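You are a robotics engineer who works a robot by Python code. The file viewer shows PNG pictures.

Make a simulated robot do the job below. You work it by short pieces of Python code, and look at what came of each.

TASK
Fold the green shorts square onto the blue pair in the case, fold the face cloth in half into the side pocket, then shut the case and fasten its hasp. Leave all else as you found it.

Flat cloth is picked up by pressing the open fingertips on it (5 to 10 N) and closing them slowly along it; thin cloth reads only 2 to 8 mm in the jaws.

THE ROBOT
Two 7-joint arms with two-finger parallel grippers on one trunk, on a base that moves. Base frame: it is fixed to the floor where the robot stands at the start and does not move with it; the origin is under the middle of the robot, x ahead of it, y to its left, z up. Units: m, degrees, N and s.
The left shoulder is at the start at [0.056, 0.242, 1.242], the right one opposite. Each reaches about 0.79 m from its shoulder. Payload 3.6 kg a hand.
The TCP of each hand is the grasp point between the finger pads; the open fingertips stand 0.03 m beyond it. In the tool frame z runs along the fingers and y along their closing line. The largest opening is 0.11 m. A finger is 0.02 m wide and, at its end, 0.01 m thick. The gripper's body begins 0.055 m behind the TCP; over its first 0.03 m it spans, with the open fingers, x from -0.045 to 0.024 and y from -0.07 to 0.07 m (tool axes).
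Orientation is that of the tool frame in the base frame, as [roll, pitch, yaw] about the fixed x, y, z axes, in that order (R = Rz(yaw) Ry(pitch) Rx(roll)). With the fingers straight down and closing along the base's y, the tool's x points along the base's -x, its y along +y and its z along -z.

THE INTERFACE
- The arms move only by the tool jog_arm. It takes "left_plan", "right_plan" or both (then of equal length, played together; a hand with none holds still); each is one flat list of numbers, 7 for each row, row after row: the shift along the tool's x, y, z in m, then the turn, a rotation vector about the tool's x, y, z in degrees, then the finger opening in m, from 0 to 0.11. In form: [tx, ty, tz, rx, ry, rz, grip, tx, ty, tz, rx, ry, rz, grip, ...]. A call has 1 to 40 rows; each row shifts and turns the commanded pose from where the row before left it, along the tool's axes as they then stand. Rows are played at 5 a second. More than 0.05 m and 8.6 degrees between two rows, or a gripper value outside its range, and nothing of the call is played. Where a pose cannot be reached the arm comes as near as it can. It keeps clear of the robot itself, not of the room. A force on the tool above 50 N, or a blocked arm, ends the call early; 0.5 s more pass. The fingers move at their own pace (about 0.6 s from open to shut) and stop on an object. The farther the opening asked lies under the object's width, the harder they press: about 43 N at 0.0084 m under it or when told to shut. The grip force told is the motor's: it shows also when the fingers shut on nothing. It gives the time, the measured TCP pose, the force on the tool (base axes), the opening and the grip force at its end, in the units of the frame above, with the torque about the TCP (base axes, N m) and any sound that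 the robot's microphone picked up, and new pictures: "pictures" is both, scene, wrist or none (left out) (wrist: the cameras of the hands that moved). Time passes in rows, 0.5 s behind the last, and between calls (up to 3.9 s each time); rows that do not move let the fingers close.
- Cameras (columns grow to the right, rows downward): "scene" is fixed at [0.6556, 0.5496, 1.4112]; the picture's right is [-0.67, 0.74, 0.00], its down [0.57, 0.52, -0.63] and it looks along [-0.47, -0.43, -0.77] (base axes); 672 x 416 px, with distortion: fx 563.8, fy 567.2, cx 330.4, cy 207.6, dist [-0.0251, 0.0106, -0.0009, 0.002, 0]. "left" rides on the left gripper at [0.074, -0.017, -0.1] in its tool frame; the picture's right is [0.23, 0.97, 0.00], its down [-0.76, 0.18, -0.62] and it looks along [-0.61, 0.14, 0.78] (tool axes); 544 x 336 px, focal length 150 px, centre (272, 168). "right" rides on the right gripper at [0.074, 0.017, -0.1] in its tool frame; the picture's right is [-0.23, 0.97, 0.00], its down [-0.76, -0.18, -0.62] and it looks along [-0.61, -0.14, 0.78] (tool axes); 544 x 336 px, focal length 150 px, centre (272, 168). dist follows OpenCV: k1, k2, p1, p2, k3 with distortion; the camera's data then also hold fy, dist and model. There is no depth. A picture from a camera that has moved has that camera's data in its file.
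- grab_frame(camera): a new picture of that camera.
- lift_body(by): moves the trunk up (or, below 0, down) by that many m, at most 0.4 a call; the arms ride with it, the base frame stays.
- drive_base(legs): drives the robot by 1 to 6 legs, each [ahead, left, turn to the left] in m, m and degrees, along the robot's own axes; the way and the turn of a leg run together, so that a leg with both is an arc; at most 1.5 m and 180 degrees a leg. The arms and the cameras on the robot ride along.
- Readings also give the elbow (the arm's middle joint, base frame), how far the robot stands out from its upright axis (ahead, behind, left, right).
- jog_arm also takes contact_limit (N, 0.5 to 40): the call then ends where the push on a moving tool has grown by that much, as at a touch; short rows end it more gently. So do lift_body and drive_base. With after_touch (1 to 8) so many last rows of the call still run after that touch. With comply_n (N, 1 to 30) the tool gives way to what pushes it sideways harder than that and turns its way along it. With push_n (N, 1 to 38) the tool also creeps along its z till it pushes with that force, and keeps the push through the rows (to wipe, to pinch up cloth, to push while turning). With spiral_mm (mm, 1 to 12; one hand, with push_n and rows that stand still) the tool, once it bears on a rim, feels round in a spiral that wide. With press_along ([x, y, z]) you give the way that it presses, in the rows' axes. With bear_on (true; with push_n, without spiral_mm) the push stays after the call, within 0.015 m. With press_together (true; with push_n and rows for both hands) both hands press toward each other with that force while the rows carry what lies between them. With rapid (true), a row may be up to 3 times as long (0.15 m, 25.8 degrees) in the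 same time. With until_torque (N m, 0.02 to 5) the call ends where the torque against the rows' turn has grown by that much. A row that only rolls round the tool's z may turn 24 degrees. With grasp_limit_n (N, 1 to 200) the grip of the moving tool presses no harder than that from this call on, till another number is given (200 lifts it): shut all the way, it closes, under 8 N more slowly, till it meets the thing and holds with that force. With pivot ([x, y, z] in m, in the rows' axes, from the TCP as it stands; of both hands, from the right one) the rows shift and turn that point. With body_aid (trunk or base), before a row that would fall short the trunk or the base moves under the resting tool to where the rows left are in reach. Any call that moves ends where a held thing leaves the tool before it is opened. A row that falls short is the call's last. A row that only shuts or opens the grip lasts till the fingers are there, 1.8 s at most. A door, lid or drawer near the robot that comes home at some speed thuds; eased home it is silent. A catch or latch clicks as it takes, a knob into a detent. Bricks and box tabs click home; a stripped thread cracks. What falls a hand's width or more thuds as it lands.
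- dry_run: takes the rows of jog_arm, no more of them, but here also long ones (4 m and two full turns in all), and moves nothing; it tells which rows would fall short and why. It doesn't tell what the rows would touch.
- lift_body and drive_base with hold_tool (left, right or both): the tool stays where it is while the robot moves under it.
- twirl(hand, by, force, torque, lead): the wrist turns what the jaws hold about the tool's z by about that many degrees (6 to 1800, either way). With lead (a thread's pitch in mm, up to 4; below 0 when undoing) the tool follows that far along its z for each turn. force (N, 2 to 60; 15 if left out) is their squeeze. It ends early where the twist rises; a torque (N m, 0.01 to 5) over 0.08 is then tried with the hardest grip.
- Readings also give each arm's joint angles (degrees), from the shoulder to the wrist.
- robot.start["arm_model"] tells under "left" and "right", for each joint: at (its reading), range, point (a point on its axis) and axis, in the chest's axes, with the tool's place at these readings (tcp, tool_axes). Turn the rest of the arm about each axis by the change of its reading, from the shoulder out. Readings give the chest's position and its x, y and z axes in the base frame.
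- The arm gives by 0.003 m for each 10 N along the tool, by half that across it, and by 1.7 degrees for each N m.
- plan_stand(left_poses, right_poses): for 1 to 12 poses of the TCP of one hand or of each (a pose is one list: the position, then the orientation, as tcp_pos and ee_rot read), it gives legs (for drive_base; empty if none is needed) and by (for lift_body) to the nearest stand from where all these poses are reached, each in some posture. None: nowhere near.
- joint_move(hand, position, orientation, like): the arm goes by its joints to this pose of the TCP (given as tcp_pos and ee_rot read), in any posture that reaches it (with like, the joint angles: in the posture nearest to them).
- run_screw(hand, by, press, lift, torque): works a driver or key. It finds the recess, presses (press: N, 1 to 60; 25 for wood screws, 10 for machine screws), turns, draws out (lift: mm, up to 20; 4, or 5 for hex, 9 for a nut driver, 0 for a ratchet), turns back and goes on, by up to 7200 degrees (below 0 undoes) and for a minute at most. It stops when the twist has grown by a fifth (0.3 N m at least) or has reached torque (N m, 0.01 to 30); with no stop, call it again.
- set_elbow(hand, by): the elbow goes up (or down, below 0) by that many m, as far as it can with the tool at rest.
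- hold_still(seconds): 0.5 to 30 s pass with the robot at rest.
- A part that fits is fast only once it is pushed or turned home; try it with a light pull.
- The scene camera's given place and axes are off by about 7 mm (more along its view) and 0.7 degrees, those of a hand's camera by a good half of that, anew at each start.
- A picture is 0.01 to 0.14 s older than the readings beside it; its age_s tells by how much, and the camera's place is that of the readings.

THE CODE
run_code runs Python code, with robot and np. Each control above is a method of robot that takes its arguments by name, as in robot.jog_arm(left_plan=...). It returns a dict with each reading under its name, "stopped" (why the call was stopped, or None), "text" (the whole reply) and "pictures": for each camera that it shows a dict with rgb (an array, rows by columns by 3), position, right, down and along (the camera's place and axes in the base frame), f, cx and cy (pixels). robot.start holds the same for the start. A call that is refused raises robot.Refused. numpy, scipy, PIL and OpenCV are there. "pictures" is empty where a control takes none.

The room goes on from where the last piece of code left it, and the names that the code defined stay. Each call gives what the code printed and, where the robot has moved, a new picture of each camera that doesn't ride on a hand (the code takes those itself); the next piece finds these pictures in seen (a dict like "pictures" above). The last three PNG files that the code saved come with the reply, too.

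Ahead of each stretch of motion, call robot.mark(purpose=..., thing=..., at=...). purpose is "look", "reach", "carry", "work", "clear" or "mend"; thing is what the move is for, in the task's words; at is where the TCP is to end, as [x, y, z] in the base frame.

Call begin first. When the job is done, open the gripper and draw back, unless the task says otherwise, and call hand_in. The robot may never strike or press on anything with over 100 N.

Request:
begin()

```text
The code runs in /workdir/runs/start0.
t: 0.0
left_tcp_pos: [0.2406, 0.3618, 0.9405]
left_ee_rot: [-179.7, -0.1, -180.0]
left_wrist_force: [0.0, 0.0, 0.0]
left_moment: [0.0, 0.0, 0.0]
left_gripper_width: 0.1099
left_gripper_force: 0.1
left_joint angles: [-45.2, 75.9, 26.4, 143.0, 94.8, -98.8, 75.9]
left_elbow: [0.024, 0.5471, 1.1819]
right_tcp_pos: [0.3439, 0.0656, 1.0221]
right_ee_rot: [-179.5, 0.1, -179.9]
right_wrist_force: [0.0, 0.0, 0.0]
right_moment: [0.0, 0.0, 0.0]
right_gripper_width: 0.1099
right_gripper_force: 0.1
right_joint angles: [96.1, 1.4, -95.6, 102.3, 121.0, -102.5, 132.8]
right_elbow: [0.369, -0.22, 1.2412]
trunk travel left (down, up): [-0.357, 0.406]
robot x, y, heading: [-0.0004, -0.0009, -0.0]
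stands out: [0.43, 0.27, 0.62, 0.3]
chest position: [0.0368, 0.0003, 1.2438]
chest axes: [[0.9948, 0.0, -0.1015], [0.0, 1.0, -0.0002], [0.1015, 0.0002, 0.9948]]
at 0 s; pictures: scene
```

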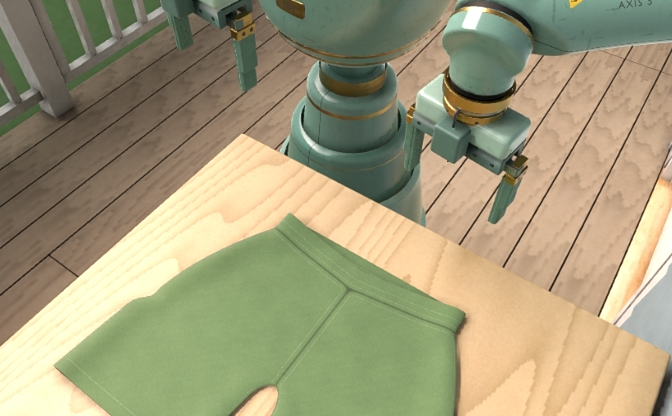

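```python
from PIL import Image
import json
print(robot.start.keys())
for k,v in robot.start.items():
    if k not in ('pictures','text'): print(k, v)
def save(p,name,scale=2):
    im=Image.fromarray(p['rgb']); im=im.resize((im.width*scale,im.height*scale),Image.LANCZOS); im.save(name)
P={}
for c in ['scene','left','right']:
    r=robot.grab_frame(camera=c)
    p=r['pictures'][c]; P[c]=p
    print(c,{k:v for k,v in p.items() if k!='rgb'})
    save(p,f'{c}0.png')
```

```text
dict_keys(['stopped', 'text', 't', 'left_tcp_pos', 'left_ee_rot', 'left_wrist_force', 'left_moment', 'left_gripper_width', 'left_gripper_force', 'left_joint angles', 'left_elbow', 'right_tcp_pos', 'right_ee_rot', 'right_wrist_force', 'right_moment', 'right_gripper_width', 'right_gripper_force', 'right_joint angles', 'right_elbow', 'trunk travel left (down, up)', 'robot x, y, heading', 'stands out', 'chest position', 'chest axes', 'pictures', 'arm_model'])
stopped None
t 0.0
left_tcp_pos [0.2406, 0.3618, 0.9405]
left_ee_rot [-179.7, -0.1, -180.0]
left_wrist_force [0.0, 0.0, 0.0]
left_moment [0.0, 0.0, 0.0]
left_gripper_width 0.1099
left_gripper_force 0.1
left_joint angles [-45.2, 75.9, 26.4, 143.0, 94.8, -98.8, 75.9]
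left_elbow [0.024, 0.5471, 1.1819]
right_tcp_pos [0.3439, 0.0656, 1.0221]
right_ee_rot [-179.5, 0.1, -179.9]
right_wrist_force [0.0, 0.0, 0.0]
right_moment [0.0, 0.0, 0.0]
right_gripper_width 0.1099
right_gripper_force 0.1
right_joint angles [96.1, 1.4, -95.6, 102.3, 121.0, -102.5, 132.8]
right_elbow [0.369, -0.22, 1.2412]
trunk travel left (down, up) [-0.357, 0.406]
robot x, y, heading [-0.0004, -0.0009, -0.0]
stands out [0.43, 0.27, 0.62, 0.3]
chest position [0.0368, 0.0003, 1.2438]
chest axes [[0.9948, 0.0, -0.1015], [0.0, 1.0, -0.0002], [0.1015, 0.0002, 0.9948]]
arm_model {'left': {'at': [-45.17, 75.92, 26.43, 143.01, 94.8, -98.78, 75.94], 'range': [[-66.0, 170.0], [-23.0, 147.0], [-147.0, 147.0], [2.0, 144.0], [-164.0, 164.0], [-164.0, 164.0], [-172.0, 172.0]], 'point': [[0.0195, 0.1734, 0.0003], [0.0195, 0.2414, 0.0003], [0.0034, 0.3322, -0.0158], [-0.007, 0.5472, -0.0628], [0.0765, 0.5014, -0.0792], [0.214, 0.3624, -0.0913], [0.2195, 0.3621, -0.1461]], 'axis': [[0.0, -1.0, -0.0002], [0.7052, 0.0002, -0.709], [0.1725, -0.97, 0.1713], [-0.3019, -0.2176, -0.9282], [-0.7018, 0.7096, 0.0619], [-0.8859, -0.2075, 0.4148], [-0.1, 0.0056, 0.995]], 'slides': [False, False, False, False, False, False, False], 'tcp': [0.233, 0.3613, -0.2804], 'tool_axes': [[-0.995, 0.0001, -0.1], [0.0007, 1.0, -0.0055], [0.1, -0.0056, -0.995]]}, 'right': {'at': [96.11, 1.36, -95.61, 102.28, 121.0, -102.45, 132.77], 'range': [[-66.0, 170.0], [-23.0, 147.0], [-147.0, 147.0], [2.0, 144.0], [-164.0, 164.0], [-164.0, 164.0], [-172.0, 172.0]], 'point': [[0.0195, -0.174, 0.0002], [0.0195, -0.242, 0.0002], [0.1126, -0.2442, 0.0102], [0.3306, -0.2204, 0.0307], [0.3427, -0.1248, 0.0226], [0.3078, 0.0666, 0.0], [0.3135, 0.0662, -0.0547]], 'axis': [[0.0, -1.0, -0.0002], [0.1068, 0.0002, -0.9943], [0.994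, -0.0237, 0.1067], [-0.104, 0.0976, 0.9898], [-0.1784, 0.9772, -0.1151], [0.6834, 0.5852, -0.4365], [0.1032, -0.0077, -0.9946]], 'slides': [False, False, False, False, False, False, False], 'tcp': [0.3274, 0.0651, -0.189], 'tool_axes': [[-0.9947, -0.0016, -0.1032], [-0.0008, 1.0, -0.0079], [0.1032, -0.0077, -0.9946]]}}
scene {'position': array([0.6556, 0.5496, 1.4112]), 'right': array([-0.6717,  0.7408,  0.    ]), 'down': array([ 0.573 ,  0.5196, -0.6339]), 'along': array([-0.4695, -0.4258, -0.7735]), 'f': 563.8, 'cx': 330.4, 'cy': 207.6, 'fy': 567.2, 'dist': array([-0.0251,  0.0106, -0.0009,  0.002 ,  0.    ]), 'model': 'radial', 'age_s': 0.052}
left {'position': array([0.1674, 0.3455, 1.0406]), 'right': array([-0.2264,  0.9741, -0.0053]), 'down': array([0.7638, 0.181 , 0.6196]), 'along': array([ 0.6045,  0.1362, -0.7849]), 'f': 149.6, 'cx': 272.0, 'cy': 168.0, 'age_s': 0.03}
right {'position': array([0.2713, 0.0833, 1.1224]), 'right': array([ 0.2261,  0.9741, -0.008 ]), 'down': array([ 0.7618, -0.1716,  0.6248]), 'along': array([ 0.6071, -0.1473, -0.7809]), 'f': 149.6, 'cx': 272.0, 'cy': 168.0, 'age_s': 0.045}
at 0 s; pictures: scene0.png, left0.png, right0.png
```

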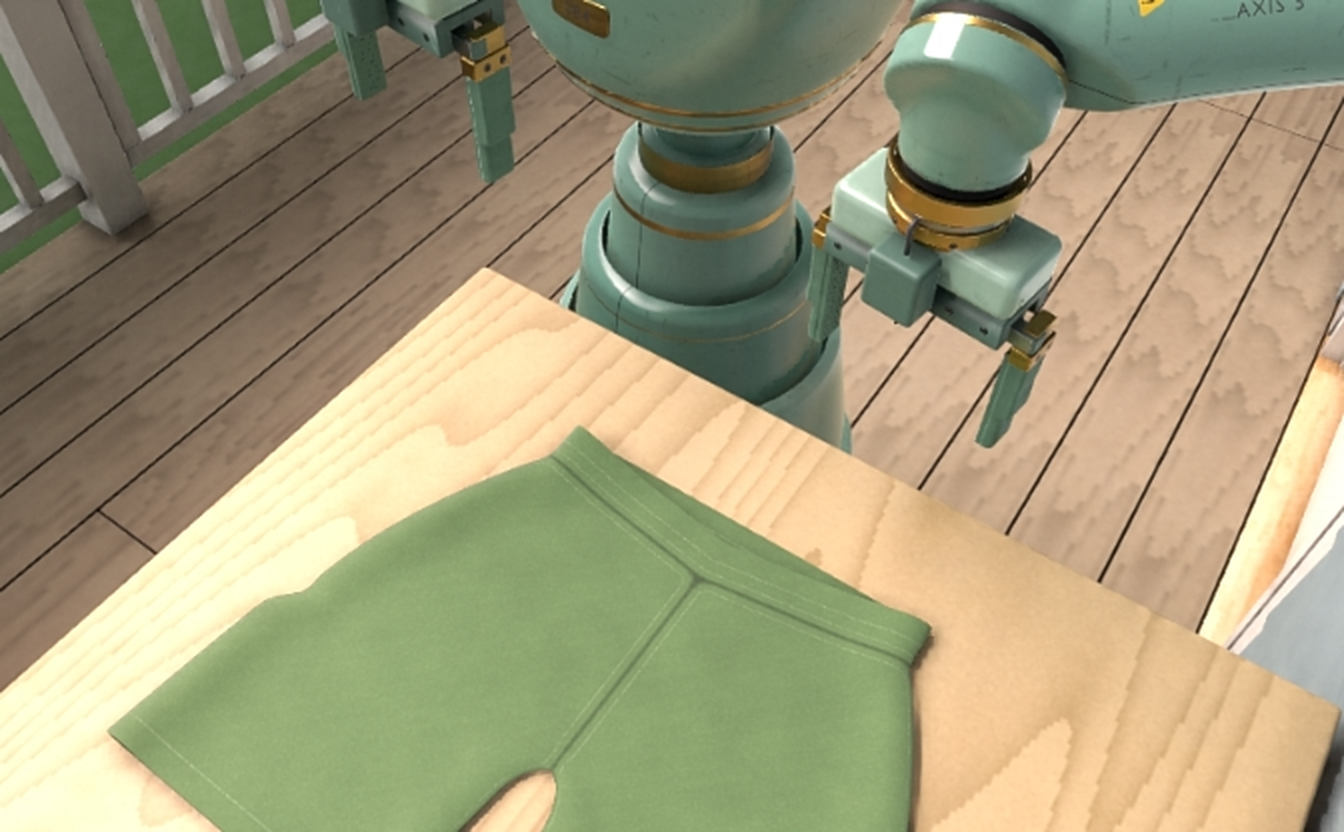

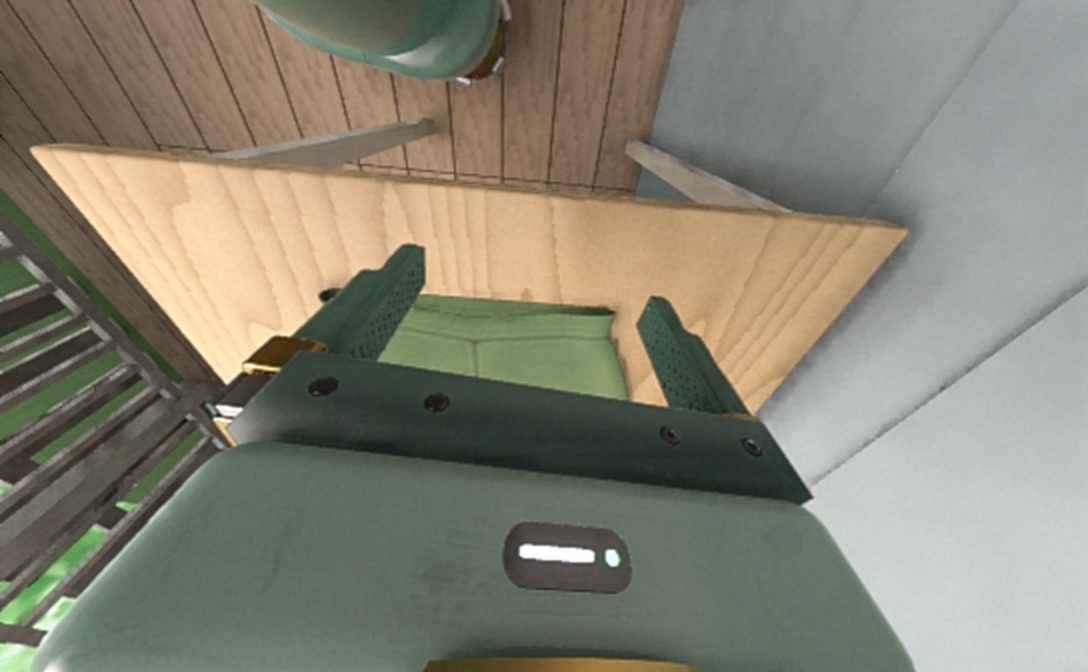

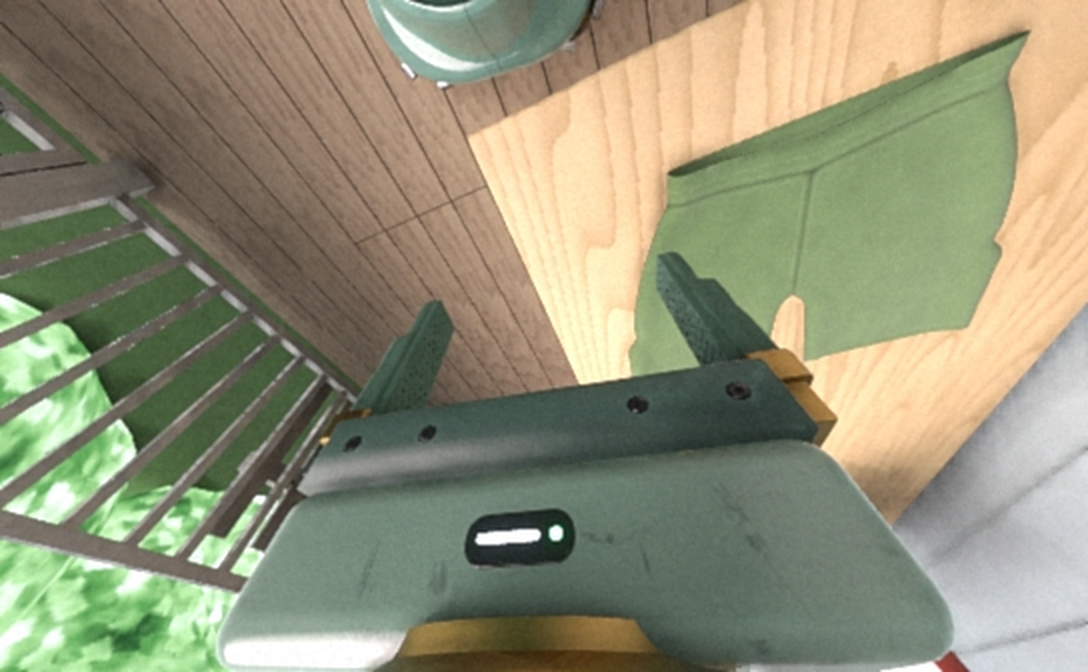

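```python
import cv2
from scipy.spatial.transform import Rotation as Rot
np.set_printoptions(precision=4,suppress=True)
def ray(p,u,v):
    fx=p['f']; fy=p.get('fy',fx)
    if 'dist' in p and p['dist'] is not None:
        K=np.array([[fx,0,p['cx']],[0,fy,p['cy']],[0,0,1]])
        x,y=cv2.undistortPoints(np.array([[[u,v]]],float),K,np.array(p['dist']))[0,0]
    else:
        x,y=(u-p['cx'])/fx,(v-p['cy'])/fy
    d=np.array(p['right'])*x+np.array(p['down'])*y+np.array(p['along'])
    return np.array(p['position'],float),d/np.linalg.norm(d)
def onz(p,u,v,z):
    o,d=ray(p,u,v); return o+d*(z-o[2])/d[2]
def proj(p,X):
    X=np.atleast_2d(np.array(X,float))-np.array(p['position'])
    c=np.stack([X@p['right'],X@p['down'],X@p['along']],1)
    x=c[:,0]/c[:,2]; y=c[:,1]/c[:,2]
    if 'dist' in p and p['dist'] is not None:
        k1,k2,p1,p2,k3=p['dist']; r2=x*x+y*y; k=1+k1*r2+k2*r2**2+k3*r2**3
        x,y=x*k+2*p1*x*y+p2*(r2+2*x*x), y*k+p1*(r2+2*y*y)+2*p2*x*y
    uv=np.stack([p['cx']+p['f']*x,p['cy']+p.get('fy',p['f'])*y],1)
    uv[c[:,2]<=0.01]=-1e4
    return uv
def tri(obs):
    A=np.zeros((3,3));b=np.zeros(3);rs=[]
    for p,u,v in obs:
        o,d=ray(p,u,v);M=np.eye(3)-np.outer(d,d);A+=M;b+=M@o;rs.append((o,d))
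    X=np.linalg.solve(A,b)
    return X,[round(float(np.linalg.norm(np.cross(X-o,d))),4) for o,d in rs]
S,L,Rr=P['scene'],P['left'],P['right']
print(tri([(S,243,134),(Rr,234,67),(L,15,75)]))
print(tri([(S,669,355),(L,453.5,116)]))
print('waist r',tri([(S,290,213),(Rr,334,87)]))
print('waist l',tri([(S,465.5,312),(Rr,514.5,15.5),(L,307,156)]))
print('seam',tri([(S,348,290),(Rr,405.5,86),(L,237.5,170.5)]))
print('crotch',tri([(S,276,385),(Rr,397.5,147.5)]))
def topview(p,z,x0,x1,y0,y1,res=0.001,grid=0.05):
    # image up = +x, left = +y
    xs=np.arange(x1,x0,-res); ys=np.arange(y1,y0,-res)
    XX,YY=np.meshgrid(xs,ys,indexing='ij')
    uv=proj(p,np.stack([XX.ravel(),YY.ravel(),np.full(XX.size,z)],1)).astype(np.float32)
    im=cv2.remap(p['rgb'],uv[:,0].reshape(XX.shape),uv[:,1].reshape(XX.shape),cv2.INTER_CUBIC)
    im=np.ascontiguousarray(im)
    if grid:
        ov=im.copy()
        for x in np.arange(np.ceil(x0/grid)*grid,x1,grid):
            r=int(round((x1-x)/res)); cv2.line(ov,(0,r),(im.shape[1],r),(255,255,0),1)
        for y in np.arange(np.ceil(y0/grid)*grid,y1,grid):
            c=int(round((y1-y)/res)); cv2.line(ov,(c,0),(c,im.shape[0]),(255,255,0),1)
        im=cv2.addWeighted(ov,0.3,im,0.7,0)
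        for x in np.arange(np.ceil(x0/grid)*grid,x1,grid):
            r=int(round((x1-x)/res)); cv2.putText(im,f'{x:.2f}',(2,r-2),cv2.FONT_HERSHEY_SIMPLEX,0.4,(255,0,0),1)
        for y in np.arange(np.ceil(y0/grid)*grid,y1,grid):
            c=int(round((y1-y)/res)); cv2.putText(im,f'{y:.2f}',(c+2,12),cv2.FONT_HERSHEY_SIMPLEX,0.4,(255,0,0),1)
    return im
```

```text
(array([0.2744, 0.0131, 0.8065]), [0.0053, 0.0069, 0.0024])
(array([0.1823, 0.6521, 0.7959]), [0.0013, 0.0013])
waist r (array([0.3442, 0.1833, 0.8167]), [0.0075, 0.0075])
waist l (array([0.3071, 0.4438, 0.8063]), [0.0076, 0.0088, 0.002])
seam (array([0.3755, 0.3179, 0.8028]), [0.006, 0.0075, 0.0021])
crotch (array([0.5191, 0.338 , 0.8053]), [0.0046, 0.0046])
at 0 s; pictures: none, as the robot has not moved
```

```python
a=topview(S,0.803,0.1,1.1,-0.1,0.85,res=0.00125)
b=topview(Rr,0.803,0.1,1.1,-0.1,0.85,res=0.00125)
Image.fromarray(np.hstack([a,b])).save('top.png')
save(Rr,'r3.png',3)
```

```text
at 0 s; pictures: top.png, r3.png
```

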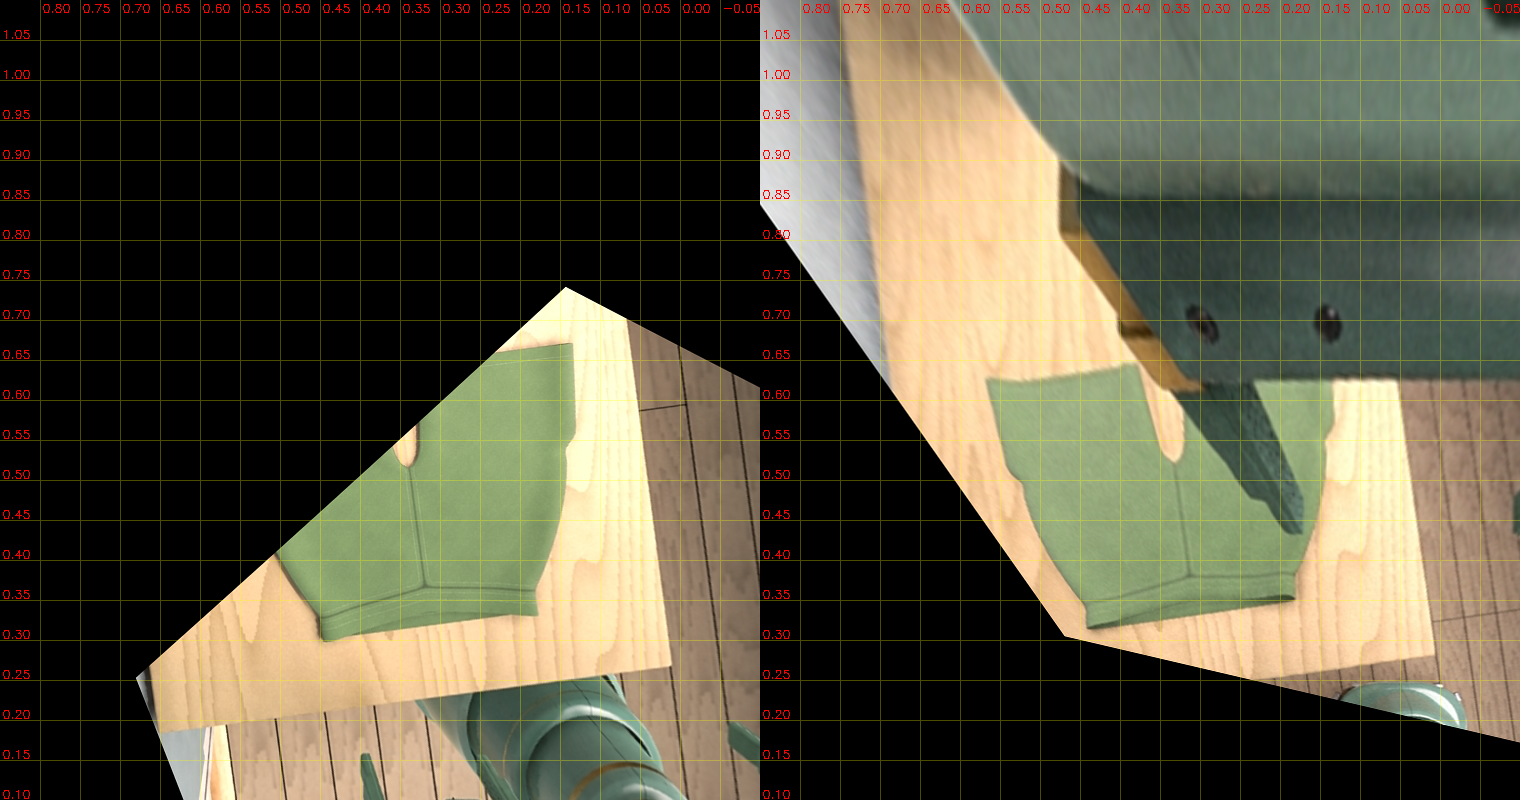

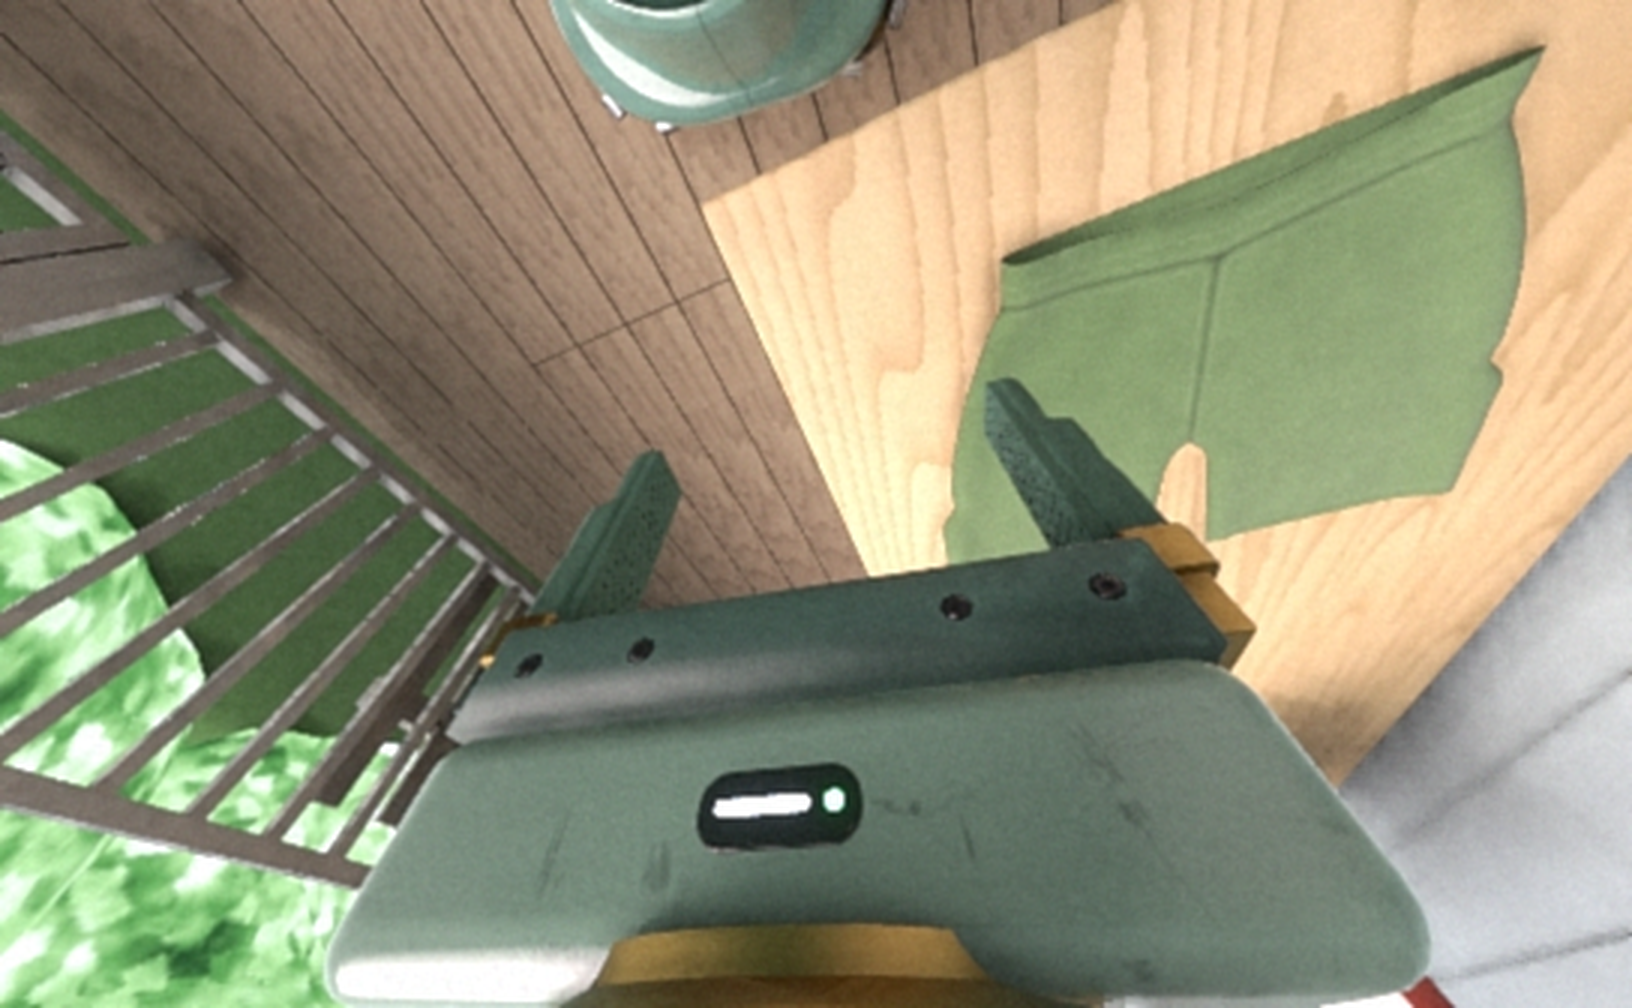

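```python
a=topview(Rr,0.0,-0.6,2.2,-2.0,1.0,res=0.004,grid=0.2)
b=topview(S,0.0,-1.6,1.2,-2.0,1.0,res=0.004,grid=0.2)
Image.fromarray(np.hstack([a,b])).save('floor.png')
```

```text
at 0 s; pictures: floor.png
```

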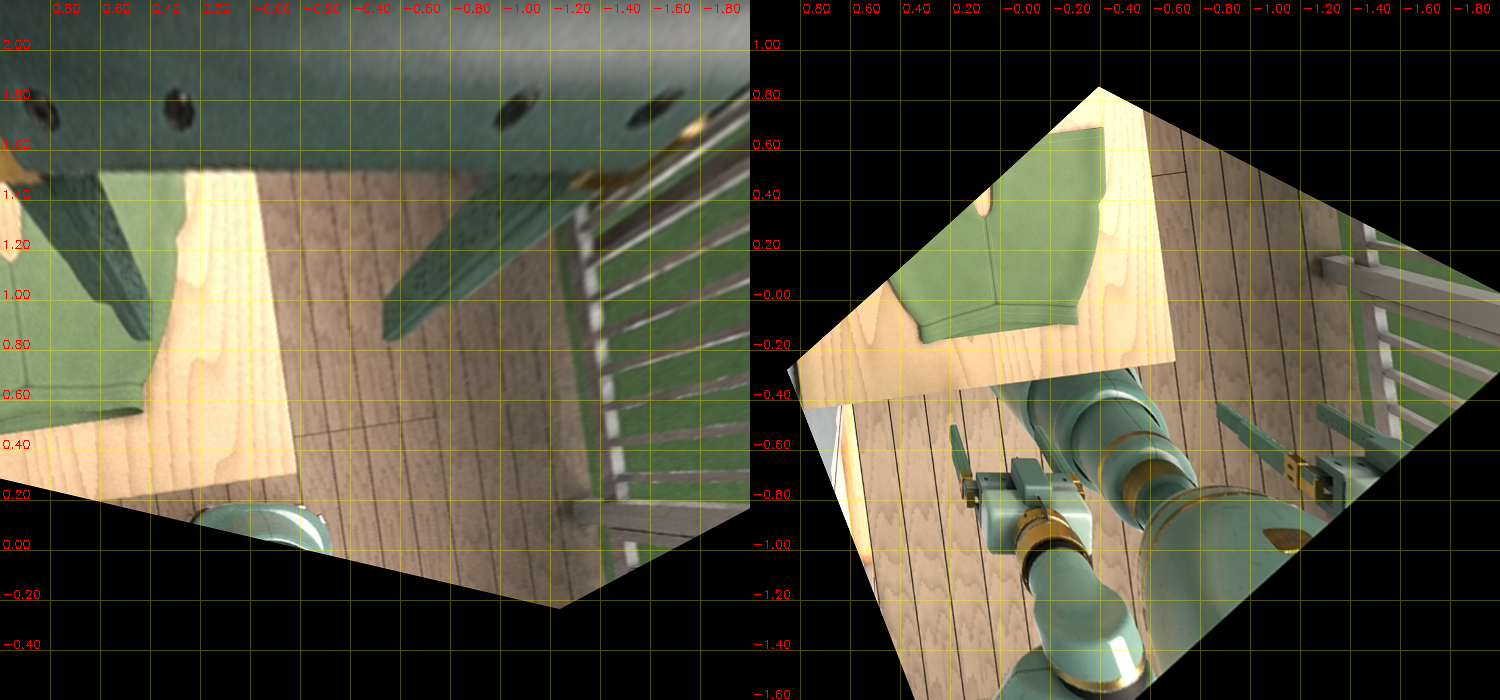

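```python
from scipy.spatial.transform import Slerp
ST=dict(robot.start)
def upd(r):
    for k,v in r.items():
        if k!='pictures': ST[k]=v
    return r
def pose(h):
    return np.array(ST[h+'_tcp_pos'],float), Rot.from_euler('xyz',ST[h+'_ee_rot'],degrees=True)
def RD(yaw=0,tilt=0,side=0):
    # fingers down, camera toward -heading; tilt>0 points the fingers ahead; side>0 points them to the left
    return Rot.from_euler('z',yaw,degrees=True)*Rot.from_euler('y',-tilt,degrees=True)*Rot.from_euler('x',side,degrees=True)*Rot.from_matrix(np.diag([-1.,1,-1]))
def rows_from(p0,R0,seq):
    out=[]
    for p,R,g in seq:
        out+=list(R0.inv().apply(np.array(p)-p0))+list(np.degrees((R0.inv()*R).as_rotvec()))+[float(np.clip(g,0,0.11))]
        p0,R0=np.array(p),R
    return [float(x) for x in out]
def nrows(p0,R0,p1,R1,step=0.04,ang=7.5):
    return max(1,int(np.ceil(max(np.linalg.norm(np.array(p1)-p0)/step,np.degrees((R0.inv()*R1).magnitude())/ang)-1e-6)))
def lin(p0,R0,g0,p1,R1,g1,n):
    rv=(R0.inv()*R1).as_rotvec()
    return [(np.array(p0)+(np.array(p1)-np.array(p0))*t,R0*Rot.from_rotvec(rv*t),g0+(g1-g0)*t) for t in np.arange(1,n+1)/n]
def path(h,wps,step=0.04,ang=7.5,g0=None):
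    p,R=pose(h); g=GR[h] if g0 is None else g0; seq=[]
    for w in wps:
        n=w[3] if len(w)>3 else nrows(p,R,w[0],w[1],step,ang)
        seq+=lin(p,R,g,w[0],w[1],w[2],n); p,R,g=np.array(w[0]),w[1],w[2]
    return seq
GR={'left':0.11,'right':0.11}
def show(r=None,hands=('left','right')):
    if r is not None: print('stopped:',r.get('stopped'))
    for h in hands:
        print(h,ST[h+'_tcp_pos'],ST[h+'_ee_rot'],'F',ST[h+'_wrist_force'],'w',ST[h+'_gripper_width'],ST[h+'_gripper_force'],'elb',ST[h+'_elbow'],'q',ST[h+'_joint angles'])
    print('t',ST['t'],'base',ST['robot x, y, heading'],'chest',ST['chest position'],'out',ST['stands out'])
def plans(left=None,right=None):
    kw={}
    if left is not None and right is not None:
        n=max(len(left),len(right)); left=left+[left[-1]]*(n-len(left)); right=right+[right[-1]]*(n-len(right))
    if left is not None: kw['left_plan']=rows_from(*pose('left'),left)
    if right is not None: kw['right_plan']=rows_from(*pose('right'),right)
    return kw
def go(left=None,right=None,**k):
    r=upd(robot.jog_arm(**plans(left,right),**k))
    if left is not None: GR['left']=left[-1][2]
    if right is not None: GR['right']=right[-1][2]
    return r
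def dry(left=None,right=None):
    r=robot.dry_run(**plans(left,right)); print(r['text']); return r
def grab(c,name=None,scale=2):
    p=robot.grab_frame(camera=c)['pictures'][c]
    if name: save(p,name,scale)
    return p
def saveup(p,name,scale=3):
    im=Image.fromarray(p['rgb'][::-1,::-1]); im.resize((im.width*scale,im.height*scale),Image.LANCZOS).save(name)
s=path('right',[([0.50,0.03,1.22],RD(8,42),0.11)])
dry(right=s)
```

```text
every row is in reach
at 0 s; pictures: scene
```

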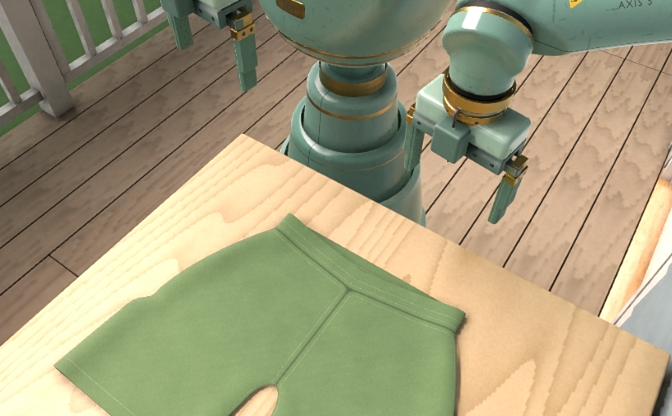

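```python
robot.mark(purpose='look',thing='the case and the blue pair',at=[0.50,0.03,1.22])
r=go(right=s); show(r)
R1=grab('right'); saveup(R1,'r.png')
```

```text
stopped: None
left [0.2404, 0.3616, 0.9406] [-179.6, -0.1, 180.0] F [-0.1, -0.1, 0.2] w 0.1099 0.1 elb [0.0242, 0.5479, 1.1819] q [-45.2, 75.9, 26.4, 143.0, 94.8, -98.8, 76.0]
right [0.5006, 0.0297, 1.2208] [179.9, 41.9, -172.3] F [-0.6, 0.3, 0.2] w 0.1099 0.0 elb [0.3549, -0.2751, 1.332] q [112.0, 11.5, -85.2, 101.7, 100.4, -108.3, 117.2]
t 1.9 base [-0.0004, -0.0009, -0.0] chest [0.0368, 0.0004, 1.244] out [0.53, 0.27, 0.62, 0.32]
at 2 s; pictures: scene, r.png
```

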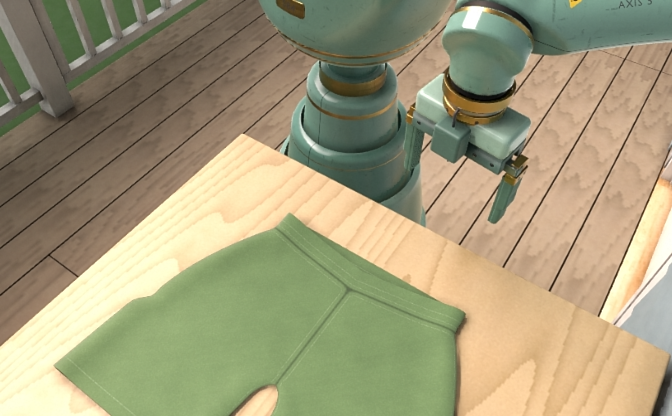

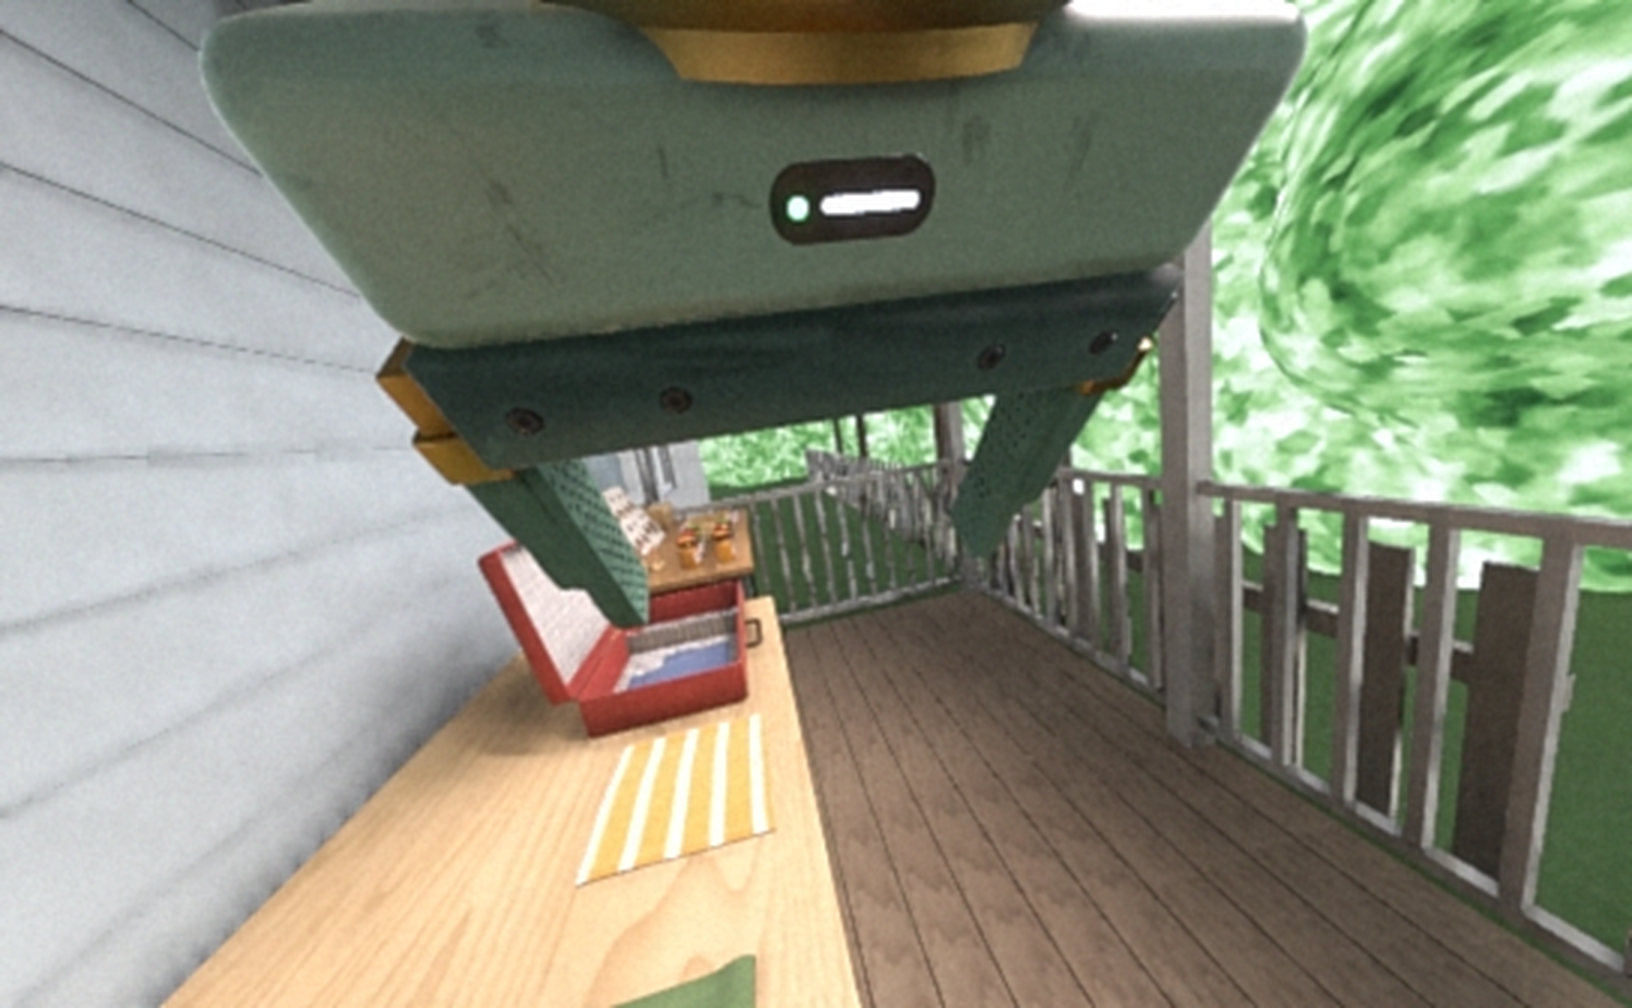

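```python
def crop(p,u0,v0,u1,v1,name,scale=8,flip=False,ticks=10):
    a=p['rgb'][v0:v1,u0:u1]
    if flip: a=a[::-1,::-1]
    im=np.array(Image.fromarray(a).resize(((u1-u0)*scale,(v1-v0)*scale),Image.BICUBIC))
    for u in range(int(np.ceil(u0/ticks)*ticks),u1,ticks):
        c=int((u-u0+0.5)*scale) if not flip else int((u1-1-u+0.5)*scale)
        cv2.line(im,(c,0),(c,8),(255,0,255),1); cv2.putText(im,str(u),(c-12,20),cv2.FONT_HERSHEY_SIMPLEX,0.4,(255,0,255),1)
    for v in range(int(np.ceil(v0/ticks)*ticks),v1,ticks):
        c=int((v-v0+0.5)*scale) if not flip else int((v1-1-v+0.5)*scale)
        cv2.line(im,(0,c),(8,c),(255,0,255),1); cv2.putText(im,str(v),(10,c+4),cv2.FONT_HERSHEY_SIMPLEX,0.4,(255,0,255),1)
    Image.fromarray(im).save(name)
crop(R1,270,80,395,170,'c.png',scale=11,flip=True)
a=topview(R1,0.803,0.55,2.1,-0.05,0.95,res=0.0016,grid=0.1)
b=topview(R1,0.89,0.55,2.1,-0.05,0.95,res=0.0016,grid=0.1)
Image.fromarray(np.hstack([a,b])).save('top.png')
```

```text
at 2 s; pictures: c.png, top.png
```

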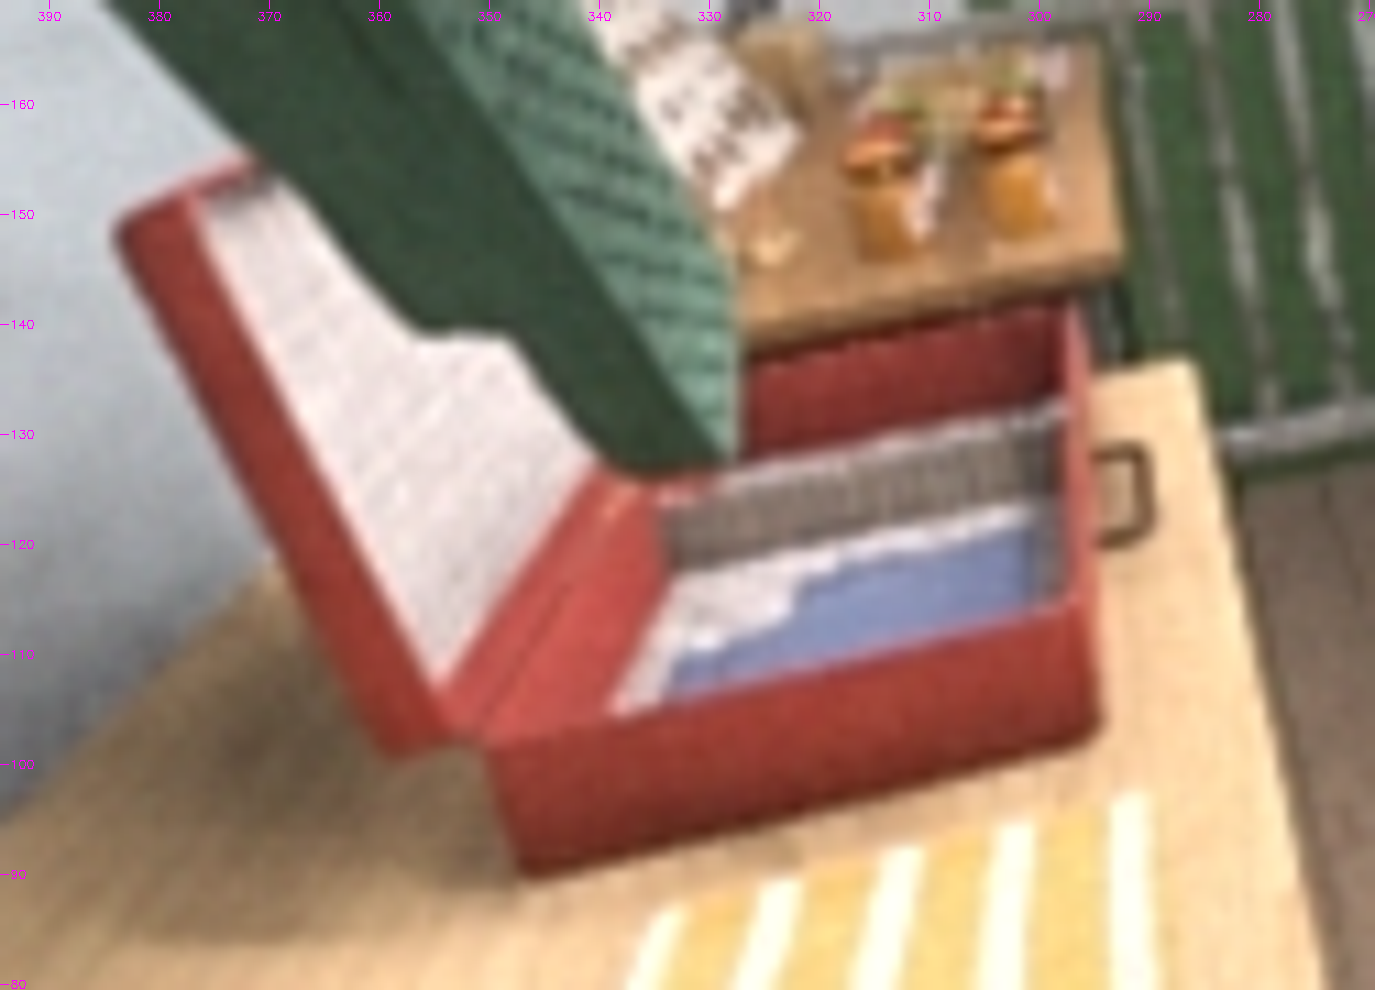

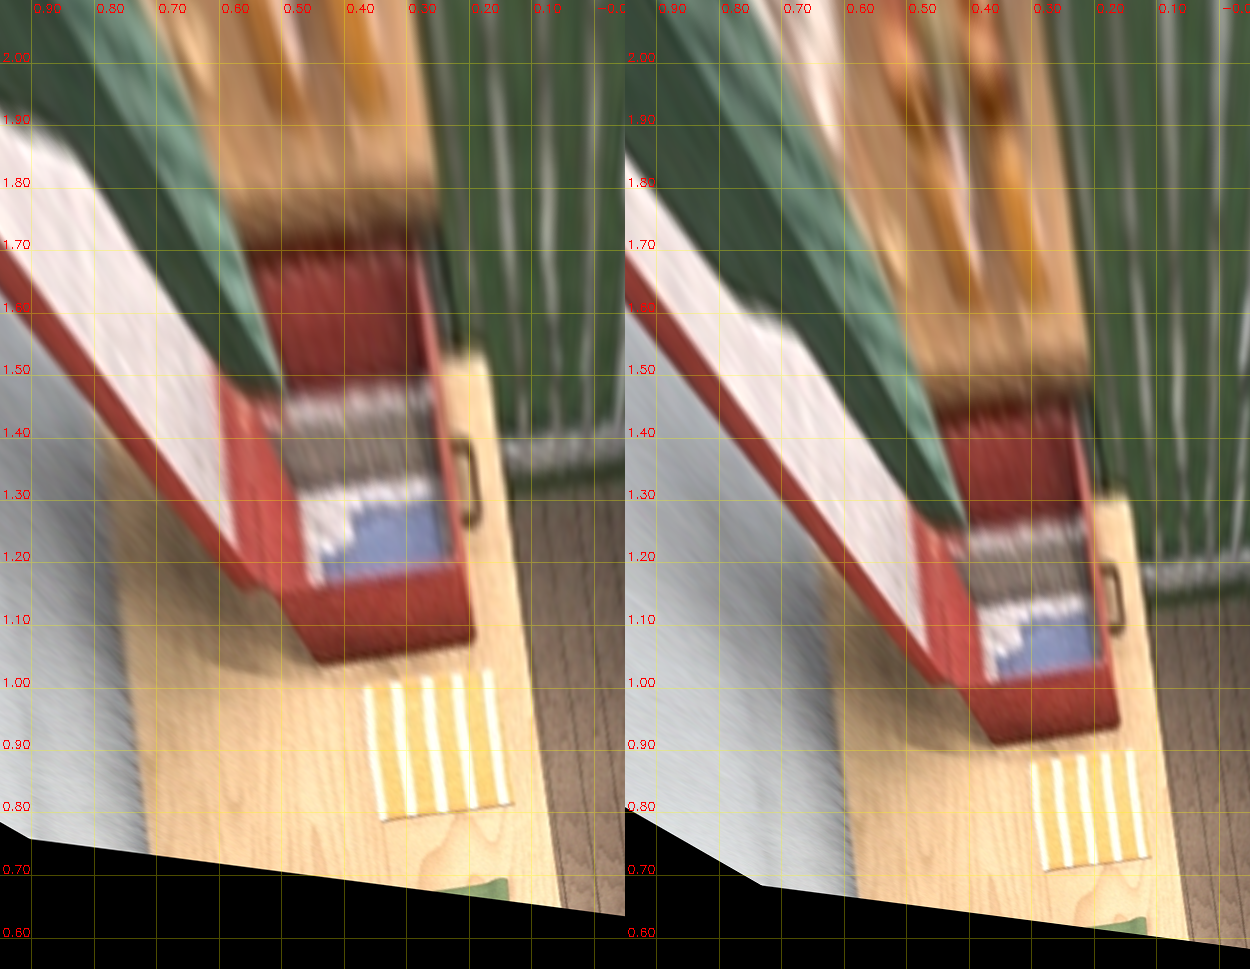

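```python
TA=7.6; TO=np.array([0.270,0.011]); ZT=0.803
cT,sT=np.cos(np.radians(TA)),np.sin(np.radians(TA))
def T(u,v,z=ZT): return np.array([TO[0]+cT*u-sT*v,TO[1]+sT*u+cT*v,z])
def Ti(X):
    X=np.array(X,float); d=X[...,:2]-TO
    o=np.stack([cT*d[...,0]+sT*d[...,1],-sT*d[...,0]+cT*d[...,1]],-1)
    return np.concatenate([o,X[...,2:]],-1)
H=90+TA
def tv(p,z,u0,u1,v0,v1,res=0.001,grid=0.05,alpha=0.25):
    us=np.arange(u0,u1,res); vs=np.arange(v1,v0,-res)
    VV,UU=np.meshgrid(vs,us,indexing='ij')
    X=np.stack([TO[0]+cT*UU-sT*VV,TO[1]+sT*UU+cT*VV,np.full(UU.shape,z)],-1).reshape(-1,3)
    uv=proj(p,X).astype(np.float32)
    im=np.ascontiguousarray(cv2.remap(p['rgb'],uv[:,0].reshape(UU.shape),uv[:,1].reshape(UU.shape),cv2.INTER_CUBIC))
    if grid:
        ov=im.copy()
        U=np.arange(np.ceil(u0/grid-1e-9)*grid,u1,grid); V=np.arange(np.ceil(v0/grid-1e-9)*grid,v1,grid)
        for u in U: c=int(round((u-u0)/res)); cv2.line(ov,(c,0),(c,im.shape[0]),(0,255,255),1)
        for v in V: r=int(round((v1-v)/res)); cv2.line(ov,(0,r),(im.shape[1],r),(0,255,255),1)
        im=cv2.addWeighted(ov,alpha,im,1-alpha,0)
        for u in U: c=int(round((u-u0)/res)); cv2.putText(im,f'{u:.2f}',(c+2,12),cv2.FONT_HERSHEY_SIMPLEX,0.4,(255,0,255),1)
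        for v in V: r=int(round((v1-v)/res)); cv2.putText(im,f'{v:.2f}',(2,r-2),cv2.FONT_HERSHEY_SIMPLEX,0.4,(255,0,255),1)
    return im
def pl(p,R): return [float(x) for x in list(p)+list(R.as_euler('xyz',degrees=True))]
print('legs feet',Ti(onz(L,216,62,0)),Ti(onz(L,316,73,0)))
print('base pts',[onz(Rr,u,v,0.12) for u,v in [(222,41),(250,39),(285,22),(200,30)]])
for tilt in (0,15):
    Lp=[pl(T(0.11,0.415,0.833),RD(H,tilt)),pl(T(0.11,0.165,0.85),RD(H,30))]
    Rp=[pl(T(0.39,0.485,0.833),RD(H,tilt)),pl(T(0.39,0.09,0.85),RD(H,30))]
    print(robot.plan_stand(left_poses=Lp,right_poses=Rp)['text'])
Image.fromarray(np.hstack([tv(S,ZT,0,0.55,0,0.6,0.0008),tv(Rr,ZT,0,0.55,0,0.6,0.0008)])).save('top.png')
Image.fromarray(tv(R1,ZT+0.015,0.4,1.4,-0.05,0.5,0.0008)).save('top2.png')
```

```text
legs feet [0.0273 0.0274 0.    ] [0.0247 0.608  0.    ]
base pts [array([ 0.1831, -0.1673,  0.12  ]), array([ 0.2082, -0.0251,  0.12  ]), array([0.1872, 0.1588, 0.12  ]), array([ 0.1199, -0.2558,  0.12  ])]
legs: None
by: None
legs: None
by: None
at 2 s; pictures: scene, top.png, top2.png
```

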